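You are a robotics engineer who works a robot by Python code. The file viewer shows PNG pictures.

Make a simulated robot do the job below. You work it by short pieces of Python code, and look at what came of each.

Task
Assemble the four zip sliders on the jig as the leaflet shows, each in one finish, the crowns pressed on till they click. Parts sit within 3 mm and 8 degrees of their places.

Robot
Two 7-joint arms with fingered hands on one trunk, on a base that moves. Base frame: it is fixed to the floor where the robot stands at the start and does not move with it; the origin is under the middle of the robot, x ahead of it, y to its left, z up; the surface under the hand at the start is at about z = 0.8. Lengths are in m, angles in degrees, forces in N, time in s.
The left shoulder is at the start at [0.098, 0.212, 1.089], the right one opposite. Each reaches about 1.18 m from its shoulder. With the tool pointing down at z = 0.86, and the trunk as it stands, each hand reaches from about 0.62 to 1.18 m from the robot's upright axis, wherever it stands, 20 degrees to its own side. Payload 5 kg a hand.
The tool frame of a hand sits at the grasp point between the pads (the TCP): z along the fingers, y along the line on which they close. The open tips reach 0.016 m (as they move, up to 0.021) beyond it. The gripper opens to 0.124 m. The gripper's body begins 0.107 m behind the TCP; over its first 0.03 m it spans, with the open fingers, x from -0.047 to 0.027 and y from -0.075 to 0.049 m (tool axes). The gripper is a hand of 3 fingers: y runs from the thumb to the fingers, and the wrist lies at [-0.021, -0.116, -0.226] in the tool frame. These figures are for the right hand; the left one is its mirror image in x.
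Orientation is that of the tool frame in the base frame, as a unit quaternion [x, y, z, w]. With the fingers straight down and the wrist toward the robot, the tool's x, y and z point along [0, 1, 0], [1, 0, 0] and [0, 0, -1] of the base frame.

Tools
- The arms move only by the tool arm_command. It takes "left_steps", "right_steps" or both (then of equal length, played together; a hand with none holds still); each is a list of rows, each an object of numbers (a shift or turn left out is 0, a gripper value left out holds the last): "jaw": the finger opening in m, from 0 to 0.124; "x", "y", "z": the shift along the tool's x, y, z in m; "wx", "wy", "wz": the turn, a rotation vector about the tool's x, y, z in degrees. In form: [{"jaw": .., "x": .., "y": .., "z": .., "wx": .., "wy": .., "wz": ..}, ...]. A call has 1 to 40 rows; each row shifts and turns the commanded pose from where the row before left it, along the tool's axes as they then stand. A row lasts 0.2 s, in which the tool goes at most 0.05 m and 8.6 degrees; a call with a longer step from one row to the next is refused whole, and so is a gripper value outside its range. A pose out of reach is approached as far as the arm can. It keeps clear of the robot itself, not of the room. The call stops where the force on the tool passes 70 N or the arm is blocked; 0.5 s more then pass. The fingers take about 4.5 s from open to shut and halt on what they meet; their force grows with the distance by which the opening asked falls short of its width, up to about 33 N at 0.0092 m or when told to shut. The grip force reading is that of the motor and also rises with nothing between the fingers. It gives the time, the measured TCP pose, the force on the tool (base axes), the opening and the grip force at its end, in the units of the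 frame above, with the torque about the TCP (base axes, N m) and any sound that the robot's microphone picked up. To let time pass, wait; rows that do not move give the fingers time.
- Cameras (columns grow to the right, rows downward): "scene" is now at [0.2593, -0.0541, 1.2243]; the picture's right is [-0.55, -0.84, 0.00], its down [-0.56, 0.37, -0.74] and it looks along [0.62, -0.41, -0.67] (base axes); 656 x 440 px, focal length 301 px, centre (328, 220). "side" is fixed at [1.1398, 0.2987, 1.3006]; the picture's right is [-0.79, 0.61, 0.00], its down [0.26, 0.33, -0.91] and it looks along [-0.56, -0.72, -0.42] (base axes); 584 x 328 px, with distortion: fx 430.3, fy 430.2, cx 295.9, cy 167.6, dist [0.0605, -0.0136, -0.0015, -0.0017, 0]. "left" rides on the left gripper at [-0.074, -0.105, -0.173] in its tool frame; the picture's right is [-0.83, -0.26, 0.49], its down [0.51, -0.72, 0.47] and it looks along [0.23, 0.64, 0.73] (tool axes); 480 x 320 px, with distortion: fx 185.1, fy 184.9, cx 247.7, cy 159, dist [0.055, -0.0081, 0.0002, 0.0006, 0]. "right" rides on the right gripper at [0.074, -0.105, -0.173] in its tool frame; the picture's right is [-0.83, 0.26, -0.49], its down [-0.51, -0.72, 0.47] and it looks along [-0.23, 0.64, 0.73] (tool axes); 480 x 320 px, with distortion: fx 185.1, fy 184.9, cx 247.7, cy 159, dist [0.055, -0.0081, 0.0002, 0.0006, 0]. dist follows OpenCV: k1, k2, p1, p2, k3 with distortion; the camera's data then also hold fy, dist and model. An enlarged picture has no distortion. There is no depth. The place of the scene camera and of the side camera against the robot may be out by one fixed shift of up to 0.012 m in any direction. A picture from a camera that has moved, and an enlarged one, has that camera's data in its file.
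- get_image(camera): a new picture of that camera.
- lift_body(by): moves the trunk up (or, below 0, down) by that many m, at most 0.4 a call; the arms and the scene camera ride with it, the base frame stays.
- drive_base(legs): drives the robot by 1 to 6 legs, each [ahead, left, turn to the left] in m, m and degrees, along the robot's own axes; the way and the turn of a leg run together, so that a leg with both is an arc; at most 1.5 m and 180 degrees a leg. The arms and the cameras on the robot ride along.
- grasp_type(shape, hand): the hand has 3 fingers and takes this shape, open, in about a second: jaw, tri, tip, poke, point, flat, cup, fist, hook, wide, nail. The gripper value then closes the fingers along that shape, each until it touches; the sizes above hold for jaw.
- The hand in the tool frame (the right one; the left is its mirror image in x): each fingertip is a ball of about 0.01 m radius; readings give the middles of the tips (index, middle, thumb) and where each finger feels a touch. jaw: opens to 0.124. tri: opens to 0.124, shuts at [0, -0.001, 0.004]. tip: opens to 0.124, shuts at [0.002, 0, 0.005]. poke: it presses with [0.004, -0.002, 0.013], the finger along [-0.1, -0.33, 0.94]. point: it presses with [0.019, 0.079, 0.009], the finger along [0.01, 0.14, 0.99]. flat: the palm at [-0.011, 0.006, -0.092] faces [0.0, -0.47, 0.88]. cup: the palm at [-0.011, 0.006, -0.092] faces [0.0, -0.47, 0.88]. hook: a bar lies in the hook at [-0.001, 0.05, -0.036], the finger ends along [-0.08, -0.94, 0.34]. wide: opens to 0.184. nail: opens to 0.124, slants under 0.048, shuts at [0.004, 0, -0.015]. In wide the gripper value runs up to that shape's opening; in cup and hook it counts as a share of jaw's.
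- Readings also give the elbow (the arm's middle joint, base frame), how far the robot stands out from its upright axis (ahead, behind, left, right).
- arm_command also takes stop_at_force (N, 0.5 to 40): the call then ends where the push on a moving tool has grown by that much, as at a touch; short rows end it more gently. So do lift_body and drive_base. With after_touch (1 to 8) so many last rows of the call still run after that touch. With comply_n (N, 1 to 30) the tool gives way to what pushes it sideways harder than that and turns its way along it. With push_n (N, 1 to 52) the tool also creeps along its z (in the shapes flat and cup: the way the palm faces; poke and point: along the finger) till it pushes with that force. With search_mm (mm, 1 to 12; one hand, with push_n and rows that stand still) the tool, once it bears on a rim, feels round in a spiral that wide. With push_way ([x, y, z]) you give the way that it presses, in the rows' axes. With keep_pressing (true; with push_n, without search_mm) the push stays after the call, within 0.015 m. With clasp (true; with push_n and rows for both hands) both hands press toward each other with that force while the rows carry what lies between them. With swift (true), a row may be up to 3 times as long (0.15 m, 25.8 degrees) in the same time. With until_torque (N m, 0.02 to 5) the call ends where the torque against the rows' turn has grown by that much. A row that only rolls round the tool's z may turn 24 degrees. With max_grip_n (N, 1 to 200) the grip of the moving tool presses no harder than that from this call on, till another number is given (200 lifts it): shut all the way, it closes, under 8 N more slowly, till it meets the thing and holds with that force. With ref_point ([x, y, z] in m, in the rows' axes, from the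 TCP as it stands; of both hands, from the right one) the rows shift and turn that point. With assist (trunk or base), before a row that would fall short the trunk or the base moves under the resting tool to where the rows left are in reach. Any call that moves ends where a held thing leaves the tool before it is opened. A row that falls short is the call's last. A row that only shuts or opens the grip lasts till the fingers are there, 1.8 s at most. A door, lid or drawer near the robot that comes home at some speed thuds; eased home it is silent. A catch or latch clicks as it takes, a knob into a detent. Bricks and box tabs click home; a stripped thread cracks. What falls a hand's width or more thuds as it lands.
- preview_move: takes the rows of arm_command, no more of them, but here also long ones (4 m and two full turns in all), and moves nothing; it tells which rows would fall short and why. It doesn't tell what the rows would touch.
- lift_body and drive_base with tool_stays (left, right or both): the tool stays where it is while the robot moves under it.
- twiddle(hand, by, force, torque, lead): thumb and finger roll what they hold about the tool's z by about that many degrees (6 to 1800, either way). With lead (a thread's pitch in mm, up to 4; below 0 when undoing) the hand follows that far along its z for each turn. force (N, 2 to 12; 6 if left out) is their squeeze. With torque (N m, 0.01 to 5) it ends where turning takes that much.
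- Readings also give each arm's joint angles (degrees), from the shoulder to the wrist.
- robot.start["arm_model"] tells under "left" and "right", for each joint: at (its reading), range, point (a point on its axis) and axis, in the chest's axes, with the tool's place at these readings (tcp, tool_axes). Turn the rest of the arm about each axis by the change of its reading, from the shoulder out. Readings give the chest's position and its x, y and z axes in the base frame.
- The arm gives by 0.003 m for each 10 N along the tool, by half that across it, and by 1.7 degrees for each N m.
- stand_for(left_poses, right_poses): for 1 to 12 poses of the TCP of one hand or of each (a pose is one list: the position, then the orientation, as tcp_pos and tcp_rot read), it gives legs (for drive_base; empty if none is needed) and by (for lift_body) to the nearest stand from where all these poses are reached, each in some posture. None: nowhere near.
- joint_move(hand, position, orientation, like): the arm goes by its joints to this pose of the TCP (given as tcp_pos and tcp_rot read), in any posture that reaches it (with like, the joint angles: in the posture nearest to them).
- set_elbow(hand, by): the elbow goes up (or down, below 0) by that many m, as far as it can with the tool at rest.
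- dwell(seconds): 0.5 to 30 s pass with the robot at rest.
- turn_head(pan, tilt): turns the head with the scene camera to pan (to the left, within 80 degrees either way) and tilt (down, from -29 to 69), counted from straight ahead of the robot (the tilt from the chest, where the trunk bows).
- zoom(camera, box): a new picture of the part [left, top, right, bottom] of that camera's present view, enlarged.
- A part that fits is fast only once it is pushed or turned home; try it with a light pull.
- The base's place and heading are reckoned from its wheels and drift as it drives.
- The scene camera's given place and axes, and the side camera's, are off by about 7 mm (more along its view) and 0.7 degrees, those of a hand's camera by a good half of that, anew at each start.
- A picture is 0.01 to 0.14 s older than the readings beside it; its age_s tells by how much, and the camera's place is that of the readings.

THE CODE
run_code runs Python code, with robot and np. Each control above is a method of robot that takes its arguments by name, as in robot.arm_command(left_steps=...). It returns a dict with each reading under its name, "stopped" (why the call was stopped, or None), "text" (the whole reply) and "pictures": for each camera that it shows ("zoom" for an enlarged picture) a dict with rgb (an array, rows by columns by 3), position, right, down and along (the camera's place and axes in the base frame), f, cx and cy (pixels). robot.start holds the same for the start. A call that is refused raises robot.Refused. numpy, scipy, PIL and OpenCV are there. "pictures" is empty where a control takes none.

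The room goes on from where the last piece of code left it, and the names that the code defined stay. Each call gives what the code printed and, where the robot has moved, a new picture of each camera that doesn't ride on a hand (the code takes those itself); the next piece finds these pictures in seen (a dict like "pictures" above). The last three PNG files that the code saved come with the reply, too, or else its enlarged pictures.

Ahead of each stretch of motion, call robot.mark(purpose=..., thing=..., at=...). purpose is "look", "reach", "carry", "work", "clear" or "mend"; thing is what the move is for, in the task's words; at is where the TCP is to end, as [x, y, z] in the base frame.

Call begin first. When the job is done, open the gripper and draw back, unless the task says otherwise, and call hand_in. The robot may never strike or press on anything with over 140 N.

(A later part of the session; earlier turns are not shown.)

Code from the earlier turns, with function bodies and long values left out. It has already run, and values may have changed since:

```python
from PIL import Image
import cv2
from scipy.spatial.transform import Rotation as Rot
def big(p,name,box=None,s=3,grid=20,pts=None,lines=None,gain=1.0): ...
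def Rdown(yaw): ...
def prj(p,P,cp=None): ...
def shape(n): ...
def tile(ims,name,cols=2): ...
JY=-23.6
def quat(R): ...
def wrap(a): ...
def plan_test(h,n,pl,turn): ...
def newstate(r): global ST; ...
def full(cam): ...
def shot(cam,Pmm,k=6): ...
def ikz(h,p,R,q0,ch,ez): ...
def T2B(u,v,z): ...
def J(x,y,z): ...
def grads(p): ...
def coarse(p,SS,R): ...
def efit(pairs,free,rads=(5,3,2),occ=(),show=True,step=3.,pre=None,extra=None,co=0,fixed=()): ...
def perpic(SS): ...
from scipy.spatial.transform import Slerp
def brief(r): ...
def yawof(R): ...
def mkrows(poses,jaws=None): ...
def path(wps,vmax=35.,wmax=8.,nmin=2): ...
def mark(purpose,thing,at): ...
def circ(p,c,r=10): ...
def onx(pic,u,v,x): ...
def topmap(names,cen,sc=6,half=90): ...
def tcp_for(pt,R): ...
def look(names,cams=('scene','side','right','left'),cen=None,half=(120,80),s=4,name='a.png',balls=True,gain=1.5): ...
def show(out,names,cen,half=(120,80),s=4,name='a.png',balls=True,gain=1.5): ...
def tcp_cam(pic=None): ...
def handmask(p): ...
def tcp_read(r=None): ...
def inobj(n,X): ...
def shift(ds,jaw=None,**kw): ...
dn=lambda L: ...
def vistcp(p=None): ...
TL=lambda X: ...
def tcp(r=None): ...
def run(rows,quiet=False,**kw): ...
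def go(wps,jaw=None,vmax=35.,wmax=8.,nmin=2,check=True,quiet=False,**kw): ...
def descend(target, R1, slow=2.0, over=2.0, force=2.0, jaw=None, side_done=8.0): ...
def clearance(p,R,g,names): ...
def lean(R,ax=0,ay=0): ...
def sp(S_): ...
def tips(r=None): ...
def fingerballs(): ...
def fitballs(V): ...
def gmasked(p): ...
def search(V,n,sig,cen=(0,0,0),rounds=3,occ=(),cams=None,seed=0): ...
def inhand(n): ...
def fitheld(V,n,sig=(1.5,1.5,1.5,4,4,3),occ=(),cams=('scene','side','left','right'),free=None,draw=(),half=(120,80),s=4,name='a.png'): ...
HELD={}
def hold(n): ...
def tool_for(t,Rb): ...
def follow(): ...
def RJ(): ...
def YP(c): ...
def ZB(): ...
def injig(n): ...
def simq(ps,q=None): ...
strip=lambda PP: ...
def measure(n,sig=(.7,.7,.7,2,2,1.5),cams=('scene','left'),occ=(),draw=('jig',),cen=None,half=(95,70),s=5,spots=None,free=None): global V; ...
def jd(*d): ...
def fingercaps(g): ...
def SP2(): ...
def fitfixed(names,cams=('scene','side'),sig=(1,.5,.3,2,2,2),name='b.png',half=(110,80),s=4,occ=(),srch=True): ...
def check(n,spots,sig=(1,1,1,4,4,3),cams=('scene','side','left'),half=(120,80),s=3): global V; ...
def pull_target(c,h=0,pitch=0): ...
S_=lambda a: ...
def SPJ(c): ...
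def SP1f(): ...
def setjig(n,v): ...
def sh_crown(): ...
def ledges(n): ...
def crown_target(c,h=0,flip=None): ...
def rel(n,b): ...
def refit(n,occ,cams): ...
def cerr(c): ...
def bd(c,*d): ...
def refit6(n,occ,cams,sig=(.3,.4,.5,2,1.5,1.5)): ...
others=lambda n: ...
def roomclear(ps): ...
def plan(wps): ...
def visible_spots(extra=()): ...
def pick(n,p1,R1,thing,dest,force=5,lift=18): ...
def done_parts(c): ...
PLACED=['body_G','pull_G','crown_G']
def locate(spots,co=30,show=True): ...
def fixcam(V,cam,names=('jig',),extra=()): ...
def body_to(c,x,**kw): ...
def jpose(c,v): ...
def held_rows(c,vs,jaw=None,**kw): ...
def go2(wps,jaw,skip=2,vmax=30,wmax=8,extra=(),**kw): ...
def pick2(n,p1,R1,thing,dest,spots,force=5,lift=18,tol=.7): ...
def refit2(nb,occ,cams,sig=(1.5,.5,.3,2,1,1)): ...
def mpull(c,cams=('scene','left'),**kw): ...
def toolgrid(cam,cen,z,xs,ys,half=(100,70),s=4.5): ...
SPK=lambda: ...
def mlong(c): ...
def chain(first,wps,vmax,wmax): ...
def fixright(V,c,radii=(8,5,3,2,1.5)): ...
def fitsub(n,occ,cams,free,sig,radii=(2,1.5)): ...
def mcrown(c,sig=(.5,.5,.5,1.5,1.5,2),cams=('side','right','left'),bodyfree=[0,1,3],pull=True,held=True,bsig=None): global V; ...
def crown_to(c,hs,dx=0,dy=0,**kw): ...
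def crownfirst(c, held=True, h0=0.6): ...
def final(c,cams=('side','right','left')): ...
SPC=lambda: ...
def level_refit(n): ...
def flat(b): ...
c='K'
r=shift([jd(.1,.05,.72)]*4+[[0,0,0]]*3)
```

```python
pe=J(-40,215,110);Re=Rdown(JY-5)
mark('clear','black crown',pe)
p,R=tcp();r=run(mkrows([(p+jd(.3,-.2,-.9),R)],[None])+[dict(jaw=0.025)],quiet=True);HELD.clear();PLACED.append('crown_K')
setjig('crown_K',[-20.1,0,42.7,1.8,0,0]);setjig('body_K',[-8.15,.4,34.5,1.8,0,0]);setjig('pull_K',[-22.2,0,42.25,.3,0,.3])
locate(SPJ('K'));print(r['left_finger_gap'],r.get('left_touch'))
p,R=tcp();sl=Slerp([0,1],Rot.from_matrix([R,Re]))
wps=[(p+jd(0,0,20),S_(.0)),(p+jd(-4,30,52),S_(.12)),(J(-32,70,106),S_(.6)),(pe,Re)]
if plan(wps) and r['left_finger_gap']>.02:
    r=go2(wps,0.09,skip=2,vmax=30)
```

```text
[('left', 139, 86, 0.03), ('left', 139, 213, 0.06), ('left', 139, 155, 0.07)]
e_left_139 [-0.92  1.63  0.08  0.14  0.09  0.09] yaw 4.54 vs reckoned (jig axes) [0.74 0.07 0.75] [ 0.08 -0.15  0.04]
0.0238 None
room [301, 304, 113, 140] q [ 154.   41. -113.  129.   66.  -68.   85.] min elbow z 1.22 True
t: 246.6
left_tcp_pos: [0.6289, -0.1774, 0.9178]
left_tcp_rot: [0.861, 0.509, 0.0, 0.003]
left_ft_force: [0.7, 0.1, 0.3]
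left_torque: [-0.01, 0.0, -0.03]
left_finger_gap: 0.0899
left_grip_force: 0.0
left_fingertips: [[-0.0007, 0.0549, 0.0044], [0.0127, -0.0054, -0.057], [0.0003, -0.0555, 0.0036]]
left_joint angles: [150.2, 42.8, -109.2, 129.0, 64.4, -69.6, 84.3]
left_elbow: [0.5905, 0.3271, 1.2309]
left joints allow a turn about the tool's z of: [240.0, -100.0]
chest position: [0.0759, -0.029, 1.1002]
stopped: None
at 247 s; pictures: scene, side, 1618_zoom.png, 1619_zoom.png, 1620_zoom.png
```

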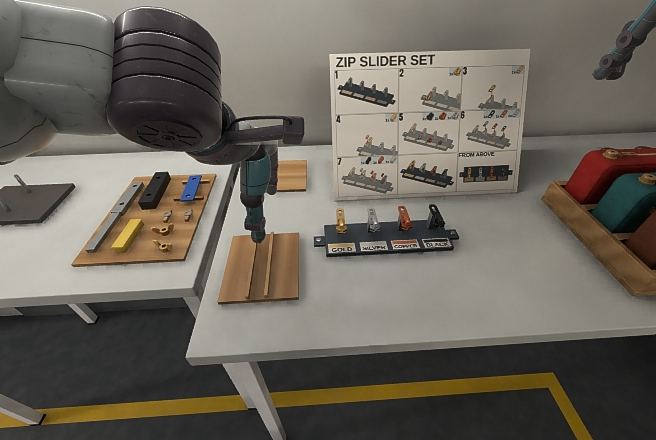

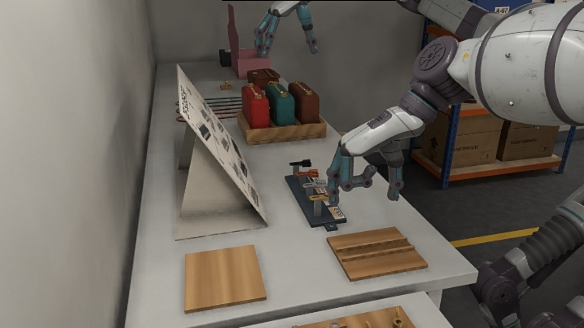

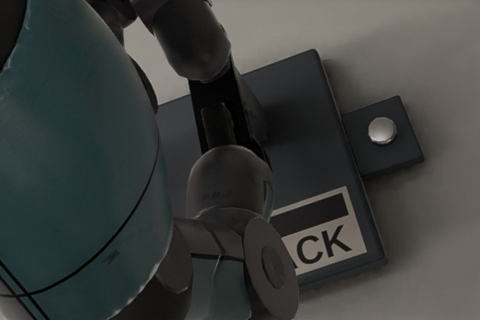

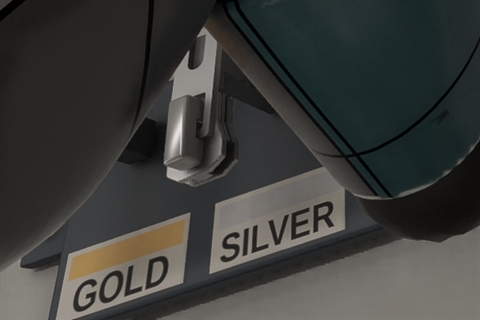

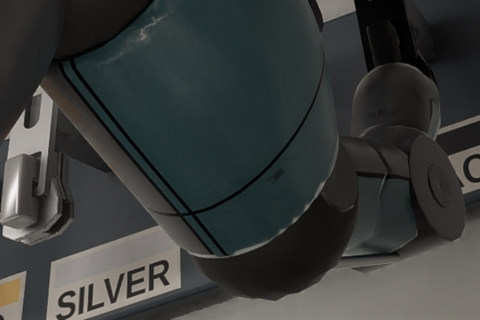

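```python
ims=[]
for c in 'GSCK':
    names=['crown_'+c,'pull_'+c,'body_'+c]
    fitfixed(names,cams=('scene','side'),sig=(.3,.3,.1,1,.5,.5),name='t.png',half=(110,85),s=2.2)
    ims.append(np.asarray(Image.open('t.png')))
tile(ims,'a.png')
import os;os.remove('t.png')
z1=robot.zoom(camera='scene',box=[305,175,470,285])['pictures']['zoom']
z2=robot.zoom(camera='scene',box=[435,130,544,203])['pictures']['zoom']
z3=robot.zoom(camera='scene',box=[375,135,484,208])['pictures']['zoom']
z4=robot.zoom(camera='side',box=[265,150,390,220])['pictures']['zoom']
tile([big(z,None,s=1.4,grid=0,gain=1.4) for z in(z1,z2,z3,z4)],'b.png')
big(z2,'c.png',box=(130,180,500,340),s=5,grid=20,gain=1.8);
```

```text
e_scene_140 [ 0.03  0.07  0.03  0.01  0.01 -0.01] [('scene', 140, 320, 0.1)]
e_side_140 [0.02 0.17 0.01 0.   0.01 0.01] [('side', 140, 397, 0.17)]
[('scene', 140, 86, 0.25), ('side', 140, 4, 0.49)]
crown_G IN JIG [-20.19   0.29  43.07  -2.02   1.45   3.  ]
[('scene', 140, 263, 0.25), ('side', 140, 53, 0.2)]
pull_G IN JIG [-20.88   0.62  42.27  -2.5   -0.01  -1.04]
[('scene', 140, 95, 0.24)]
body_G IN JIG [-8.32 -0.68 34.95 -3.29 -0.55 -0.29]
e_scene_140 [ 0.06  0.12  0.03  0.    0.01 -0.01] [('scene', 140, 502, 0.1)]
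e_side_140 [-0.04  0.06  0.04 -0.    0.01  0.01] [('side', 140, 339, 0.18)]
[('scene', 140, 98, 0.45), ('side', 140, 62, 0.39)]
crown_S IN JIG [-20.54  -0.57  42.91   2.56   1.18  -1.  ]
[('scene', 140, 212, 0.18), ('side', 140, 50, 0.19)]
pull_S IN JIG [-22.97  -0.    42.23   0.25  -0.1   -0.71]
[('scene', 140, 92, 0.26), ('side', 140, 23, 0.46)]
body_S IN JIG [-8.54 -0.1  34.68  2.65 -0.29 -0.5 ]
e_scene_140 [ 0.05  0.12  0.04  0.    0.02 -0.01] [('scene', 140, 554, 0.1)]
e_side_140 [-0.02  0.03  0.01  0.    0.01  0.01] [('side', 140, 234, 0.27)]
[('scene', 140, 108, 0.56), ('side', 140, 82, 0.22)]
crown_C IN JIG [-19.72   0.47  42.79   0.81  -0.52  -1.28]
[('scene', 140, 233, 0.18), ('side', 140, 186, 0.18)]
pull_C IN JIG [-21.68   0.72  42.25  -0.85  -0.09   0.07]
[('scene', 140, 103, 0.32), ('side', 140, 47, 0.28)]
body_C IN JIG [-7.9   0.51 34.59  0.24 -0.39  0.46]
e_scene_140 [-0.05  0.07  0.07  0.01  0.01 -0.  ] [('scene', 140, 387, 0.09)]
e_side_140 [ 0.03 -0.03  0.01 -0.    0.    0.01] [('side', 140, 181, 0.21)]
[('scene', 140, 98, 0.38), ('side', 140, 77, 0.22)]
crown_K IN JIG [-19.81   0.39  42.72   1.64   0.01  -1.03]
[('scene', 140, 231, 0.17), ('side', 140, 158, 0.23)]
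pull_K IN JIG [-21.74   0.08  42.22  -0.06  -0.08   0.53]
[('scene', 140, 100, 0.28), ('side', 140, 57, 0.21)]
body_K IN JIG [-7.79  0.6  34.68  1.16 -0.26  0.67]
at 247 s; pictures: a.png, b.png, c.png
```

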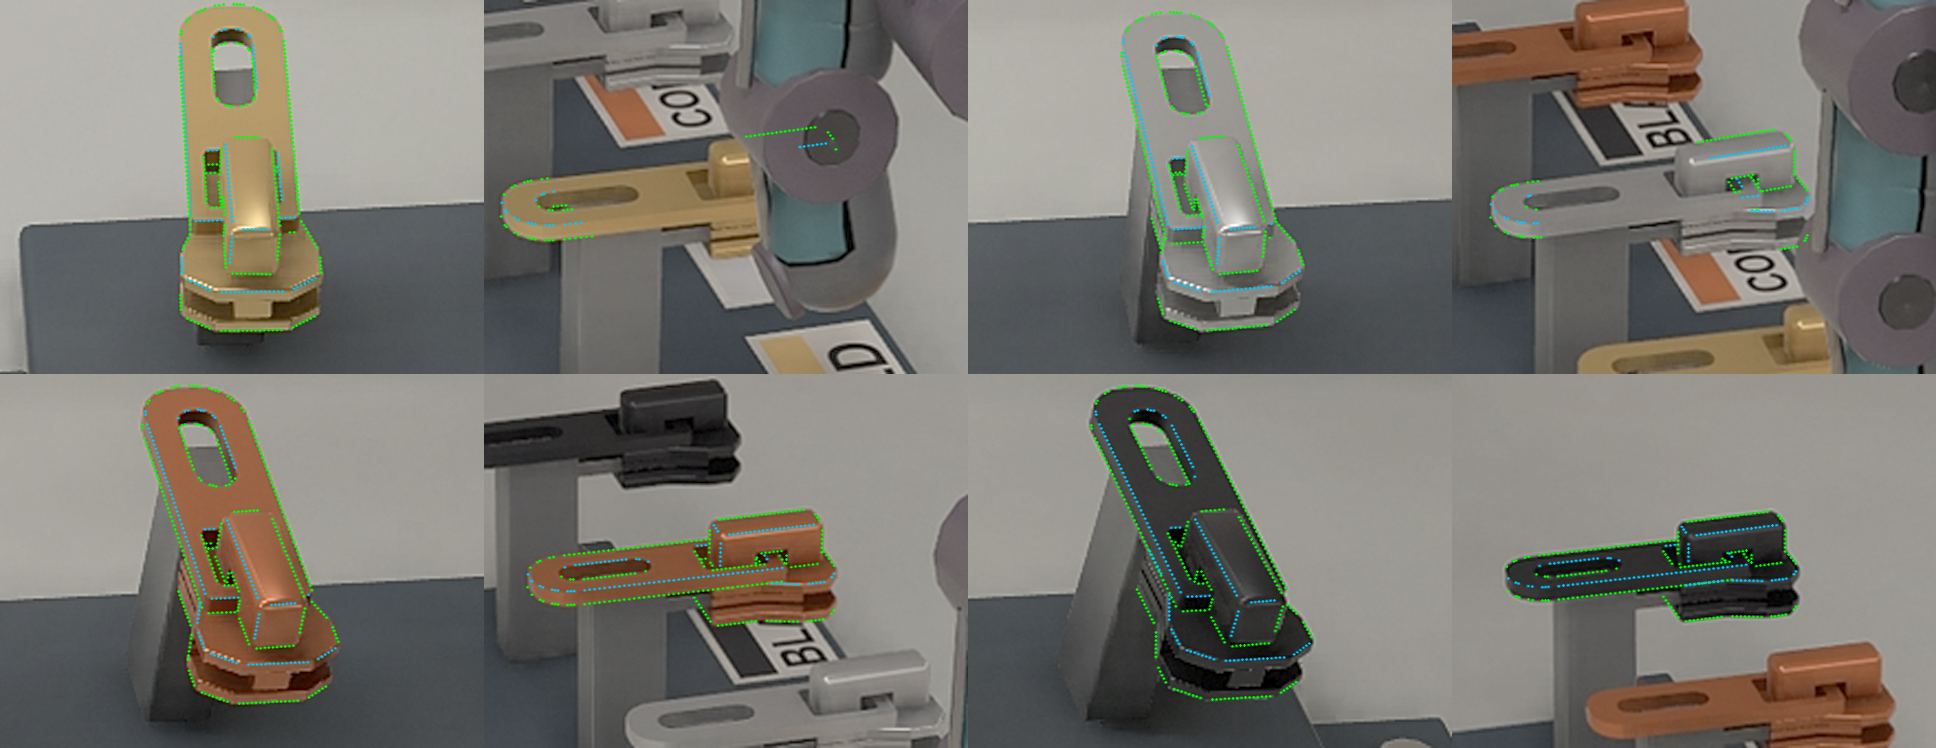

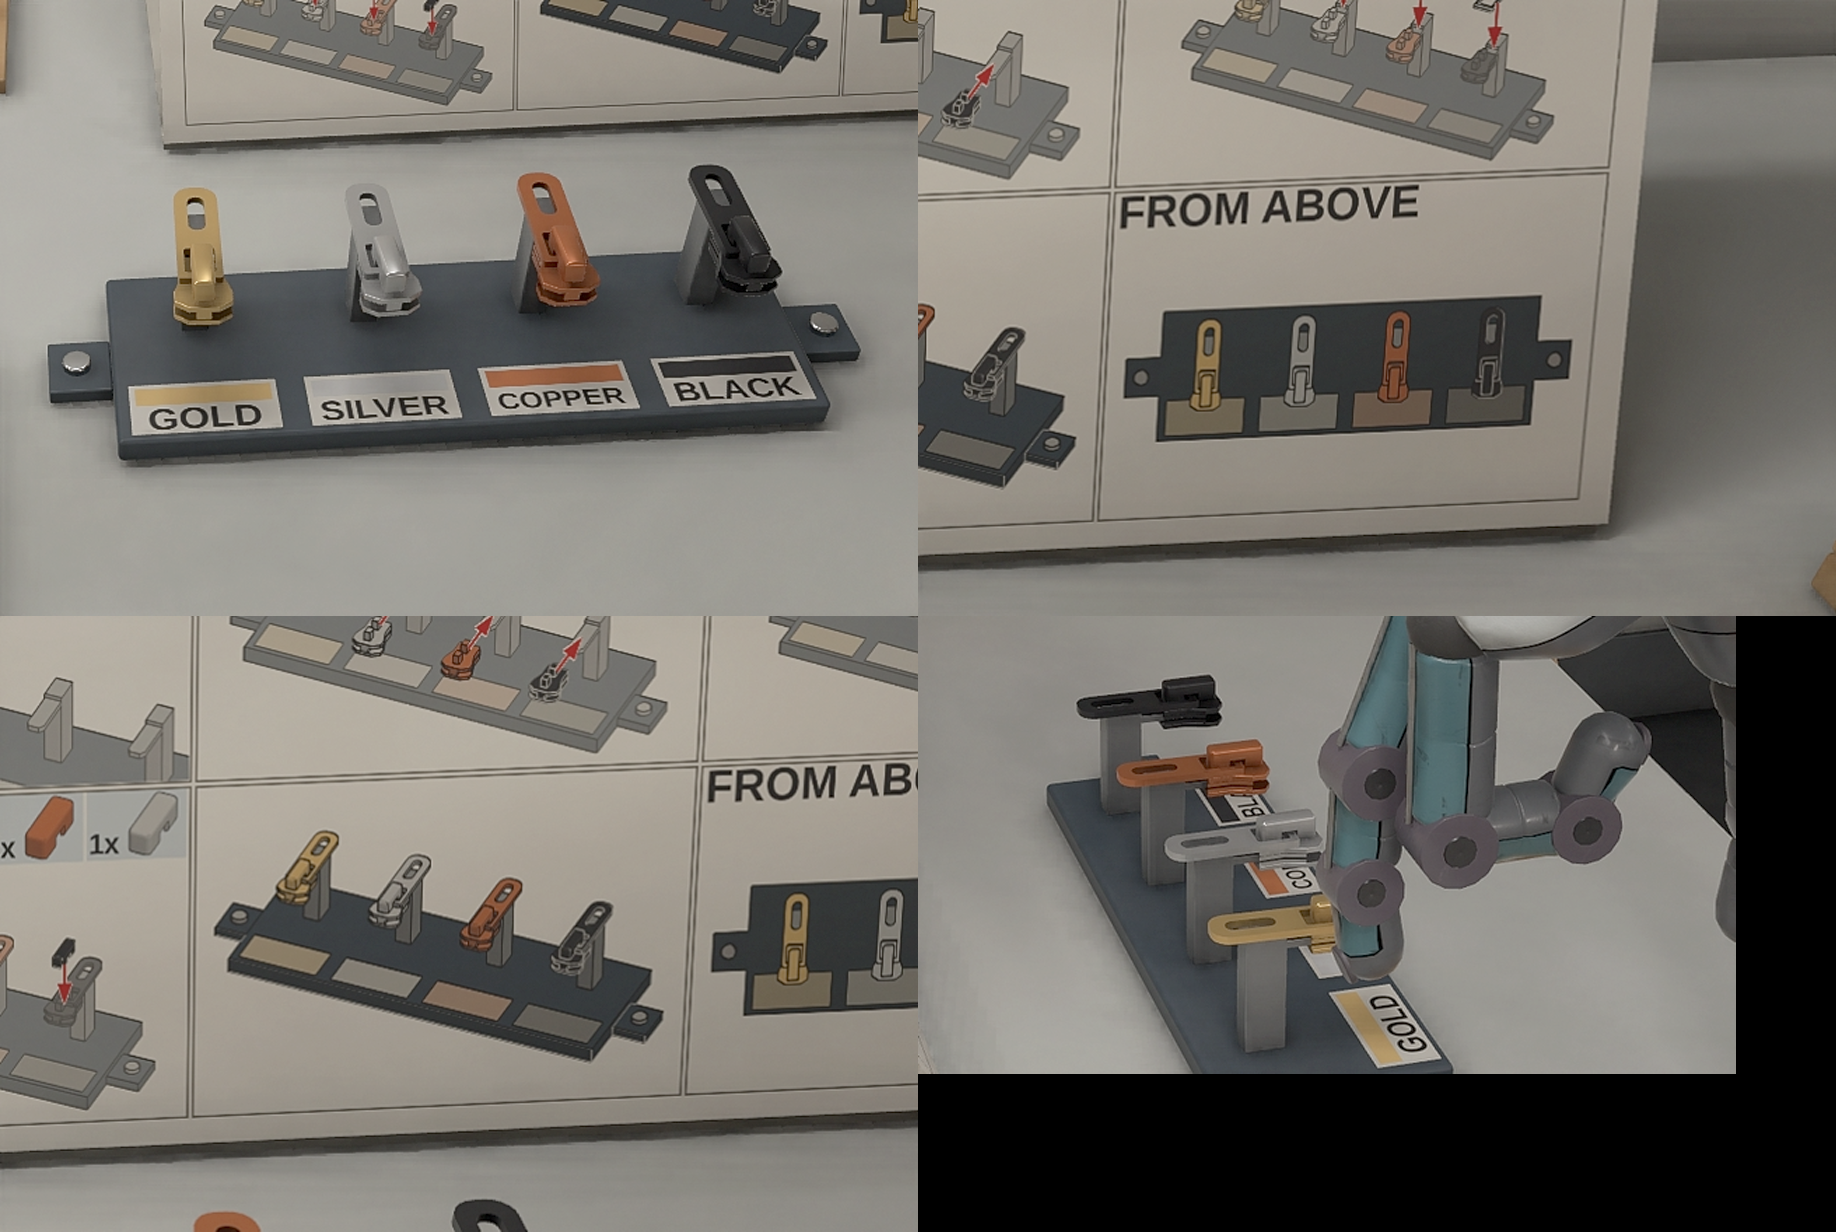

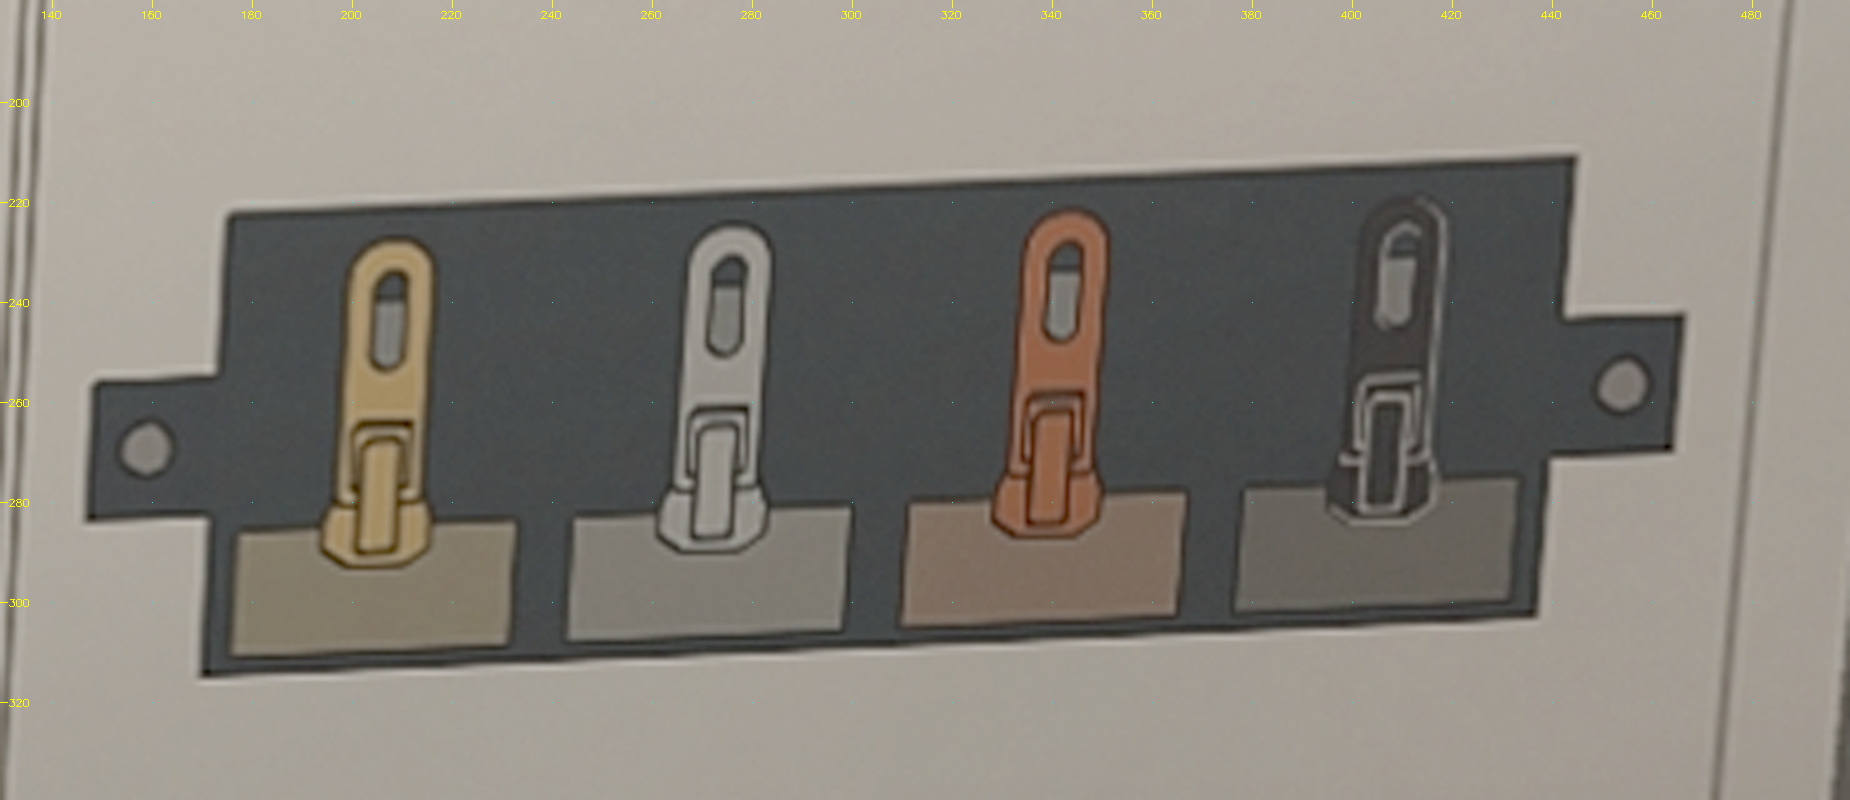

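```python
im=np.asarray(z2['rgb']).astype(np.float32)
px=lambda x,y:((x+.5)/5-.5+130,(y+.5)/5-.5+180)
g=im.mean(2)
from scipy.ndimage import map_coordinates
def edge_line(a,b,dark=True):
    a=np.array(px(*a));b=np.array(px(*b));d=(b-a)/np.linalg.norm(b-a);nr=np.array([-d[1],d[0]]);P=[]
    for t in np.linspace(.08,.92,25):
        q=a+(b-a)*t;s=np.arange(-2.5,2.51,.1);v=map_coordinates(g,[(q[1]+s*nr[1]),(q[0]+s*nr[0])],order=3);P.append(q+nr*s[np.argmin(v)])
    return P
def fitl(P):
    P=np.array(P);m=P.mean(0);nn=np.linalg.svd(P-m)[2][1];return np.r_[nn,-nn@m]
top=fitl(edge_line((230,214),(1576,157)));bot=fitl(edge_line((202,676),(1536,614)))
lef=fitl(edge_line((230,214),(219,374))+edge_line((211,518),(202,676)));rig=fitl(edge_line((1576,157),(1563,316))+edge_line((1549,460),(1536,614)))
X=lambda a,b:np.cross(a,b)[:2]/np.cross(a,b)[2]
C4=np.float32([X(top,lef),X(top,rig),X(bot,rig),X(bot,lef)]);print(C4)
# true plate edges from the scene camera
pic=shot('scene',J(-10,0,0),3.5)
for xx,yy in((30,120),(30,-120),(-50,-120),(-50,120)):print(prj(pic,J(xx,yy,0))[0])
pts=prj(pic,np.array([J(30,120,0),J(30,-120,0),J(-50,-120,0),J(-50,120,0)]))
big(pic,'b.png',s=2.8,grid=0,lines=[(pts[i],pts[(i+1)%4]) for i in range(4)],gain=1.5)
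S=8;D=np.float32([[0,0],[240*S,0],[240*S,80*S],[0,80*S]]);H=cv2.getPerspectiveTransform(C4,D)
o=cv2.warpPerspective(im,H,(240*S,80*S),flags=cv2.INTER_CUBIC);og=o.mean(2)
from scipy.signal import argrelmin
for c in 'GSC':
    for dy in(0,6):
        col=int((120-YP(c)-dy)*S);v=og[:,col-2:col+3].mean(1);print(c,dy,[round(30-i/S,1) for i in argrelmin(v,order=8)[0] if v[max(0,i-10):i+10].max()-v[i]>18])
o=(255*np.clip(o/255,0,1)**(1/1.7)).astype(np.uint8)
for c in 'GSCK':
    for nm,x0,colr in(('pull_'+c,-21.0,(0,255,0)),('body_'+c,-8,(0,200,255))):
        for q in shape(nm):
            P=np.array([[(120-YP(c)-y)*S,(30-x0-x)*S] for x,y in q['poly']]);cv2.polylines(o,[np.int32(P*16)],True,colr,1,cv2.LINE_AA,4)
Image.fromarray(o).save('a.png')
```

```text
[[175.8541 223.1279]
 [443.7051 211.8529]
 [435.8805 302.0337]
 [170.6915 314.0635]]
[108.0451 181.237 ]
[515.6    160.8165]
[566.5023 261.1727]
[116.0808 285.5183]
G 0 [np.float64(25.5), np.float64(19.0), np.float64(15.0), np.float64(2.6), np.float64(-7.1), np.float64(-9.9), np.float64(-29.9), np.float64(-32.6), np.float64(-47.9)]
G 6 [np.float64(-8.6), np.float64(-18.0), np.float64(-21.6), np.float64(-32.1), np.float64(-47.8)]
S 0 [np.float64(25.6), np.float64(19.1), np.float64(15.1), np.float64(2.4), np.float64(-7.1), np.float64(-10.0), np.float64(-30.0), np.float64(-32.6), np.float64(-47.9)]
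S 6 [np.float64(23.5), np.float64(-8.8), np.float64(-17.8), np.float64(-21.6), np.float64(-32.1), np.float64(-48.0)]
C 0 [np.float64(25.6), np.float64(19.2), np.float64(15.2), np.float64(2.1), np.float64(-7.1), np.float64(-10.2), np.float64(-30.1), np.float64(-32.5), np.float64(-47.9)]
C 6 [np.float64(-21.6), np.float64(-31.6), np.float64(-48.4)]
at 247 s; pictures: b.png, a.png
```

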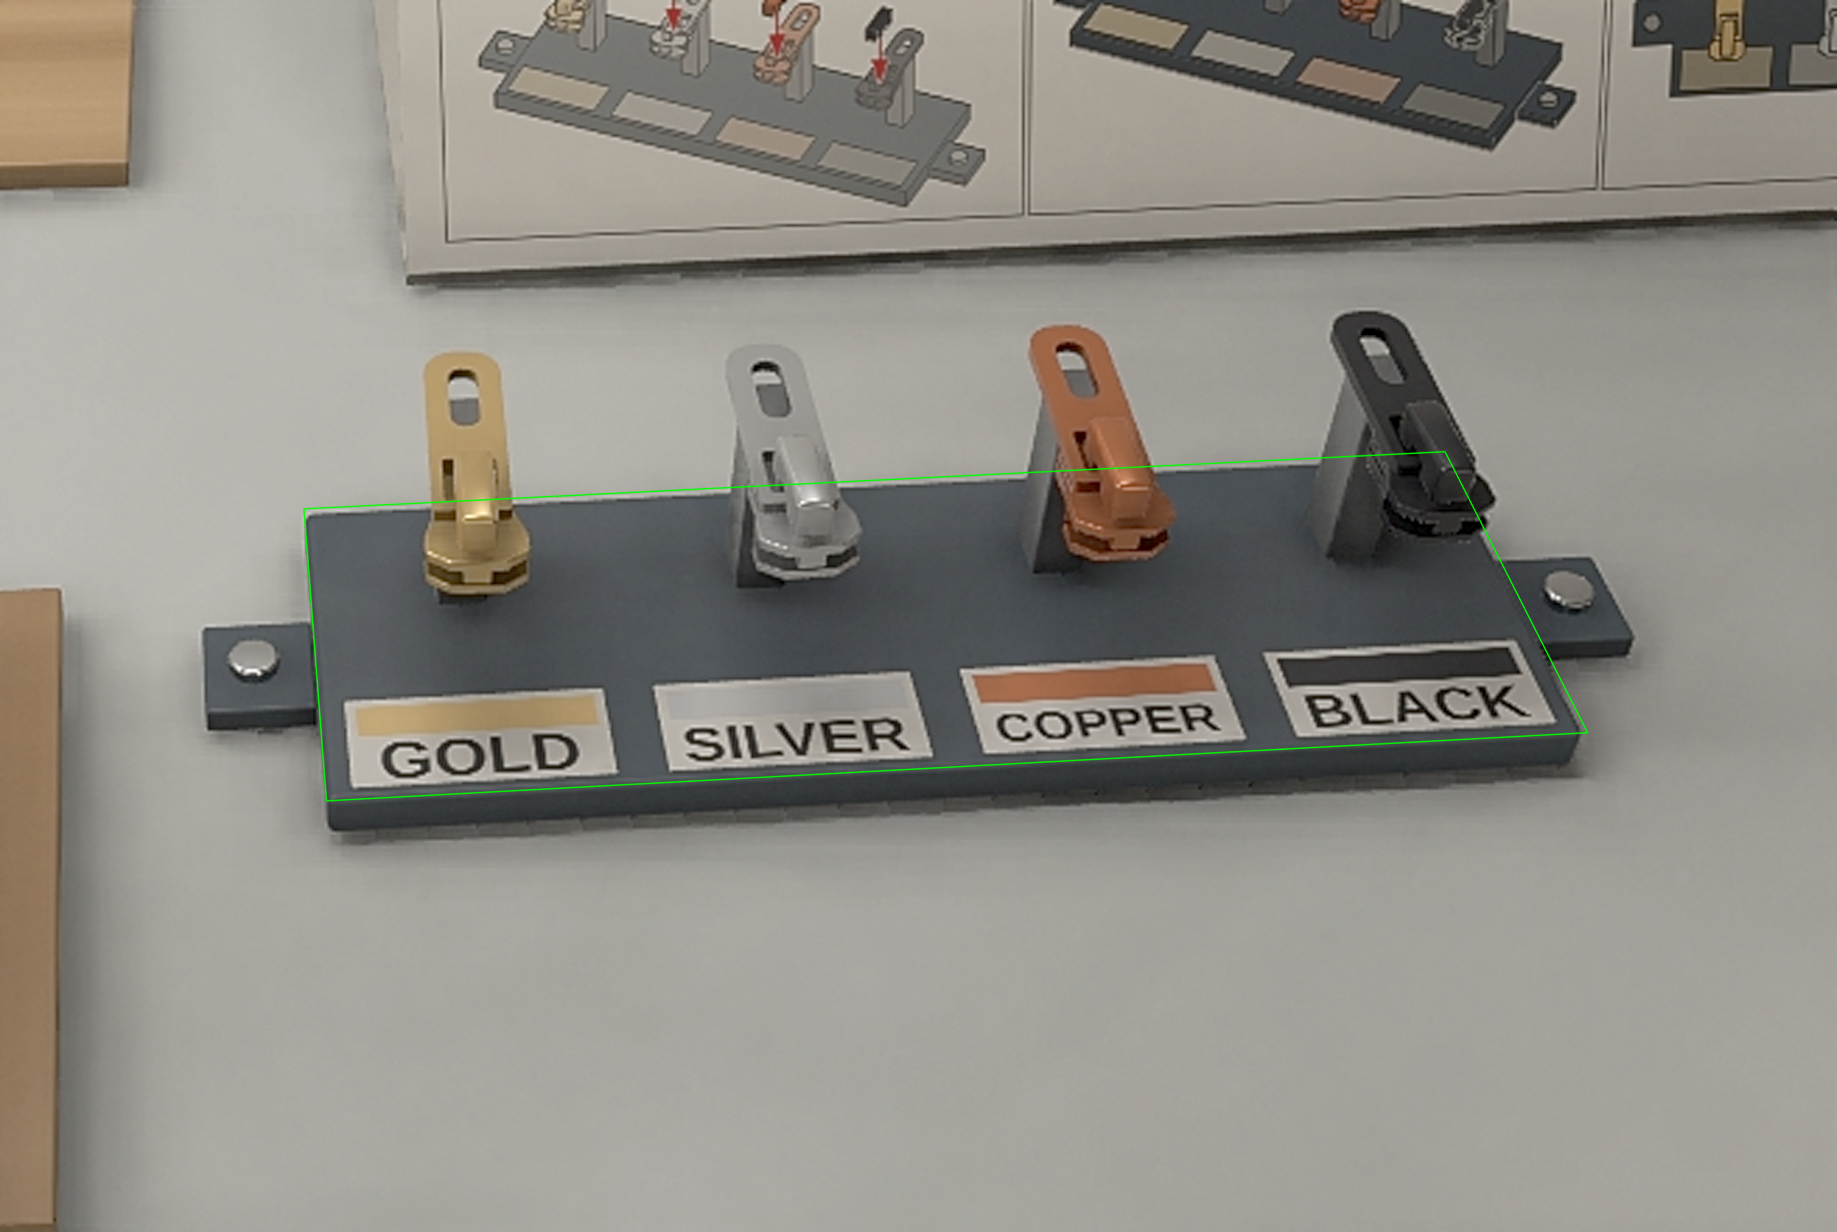

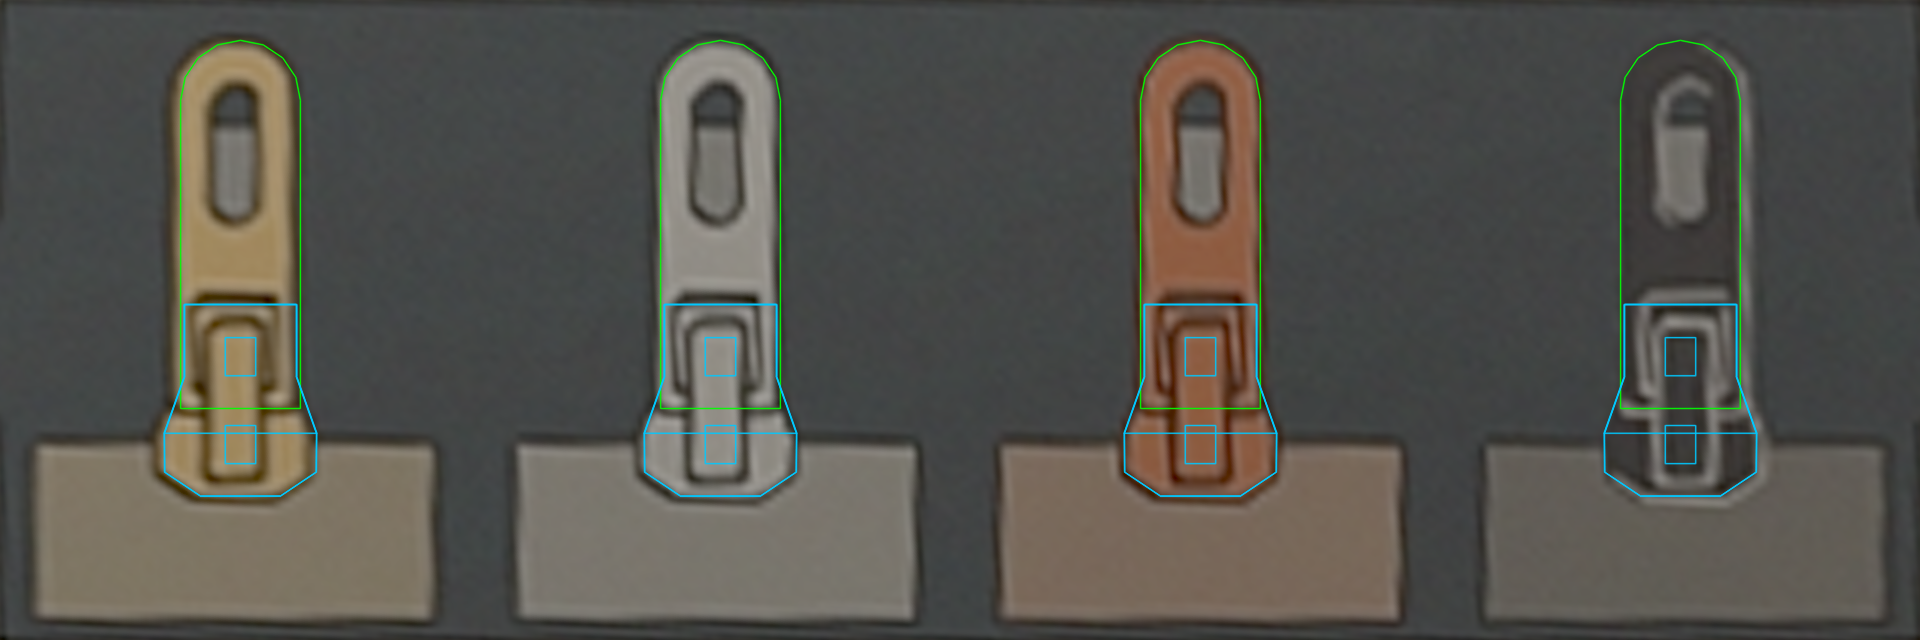

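Request:
hand_in()

```text
Handed in.
```

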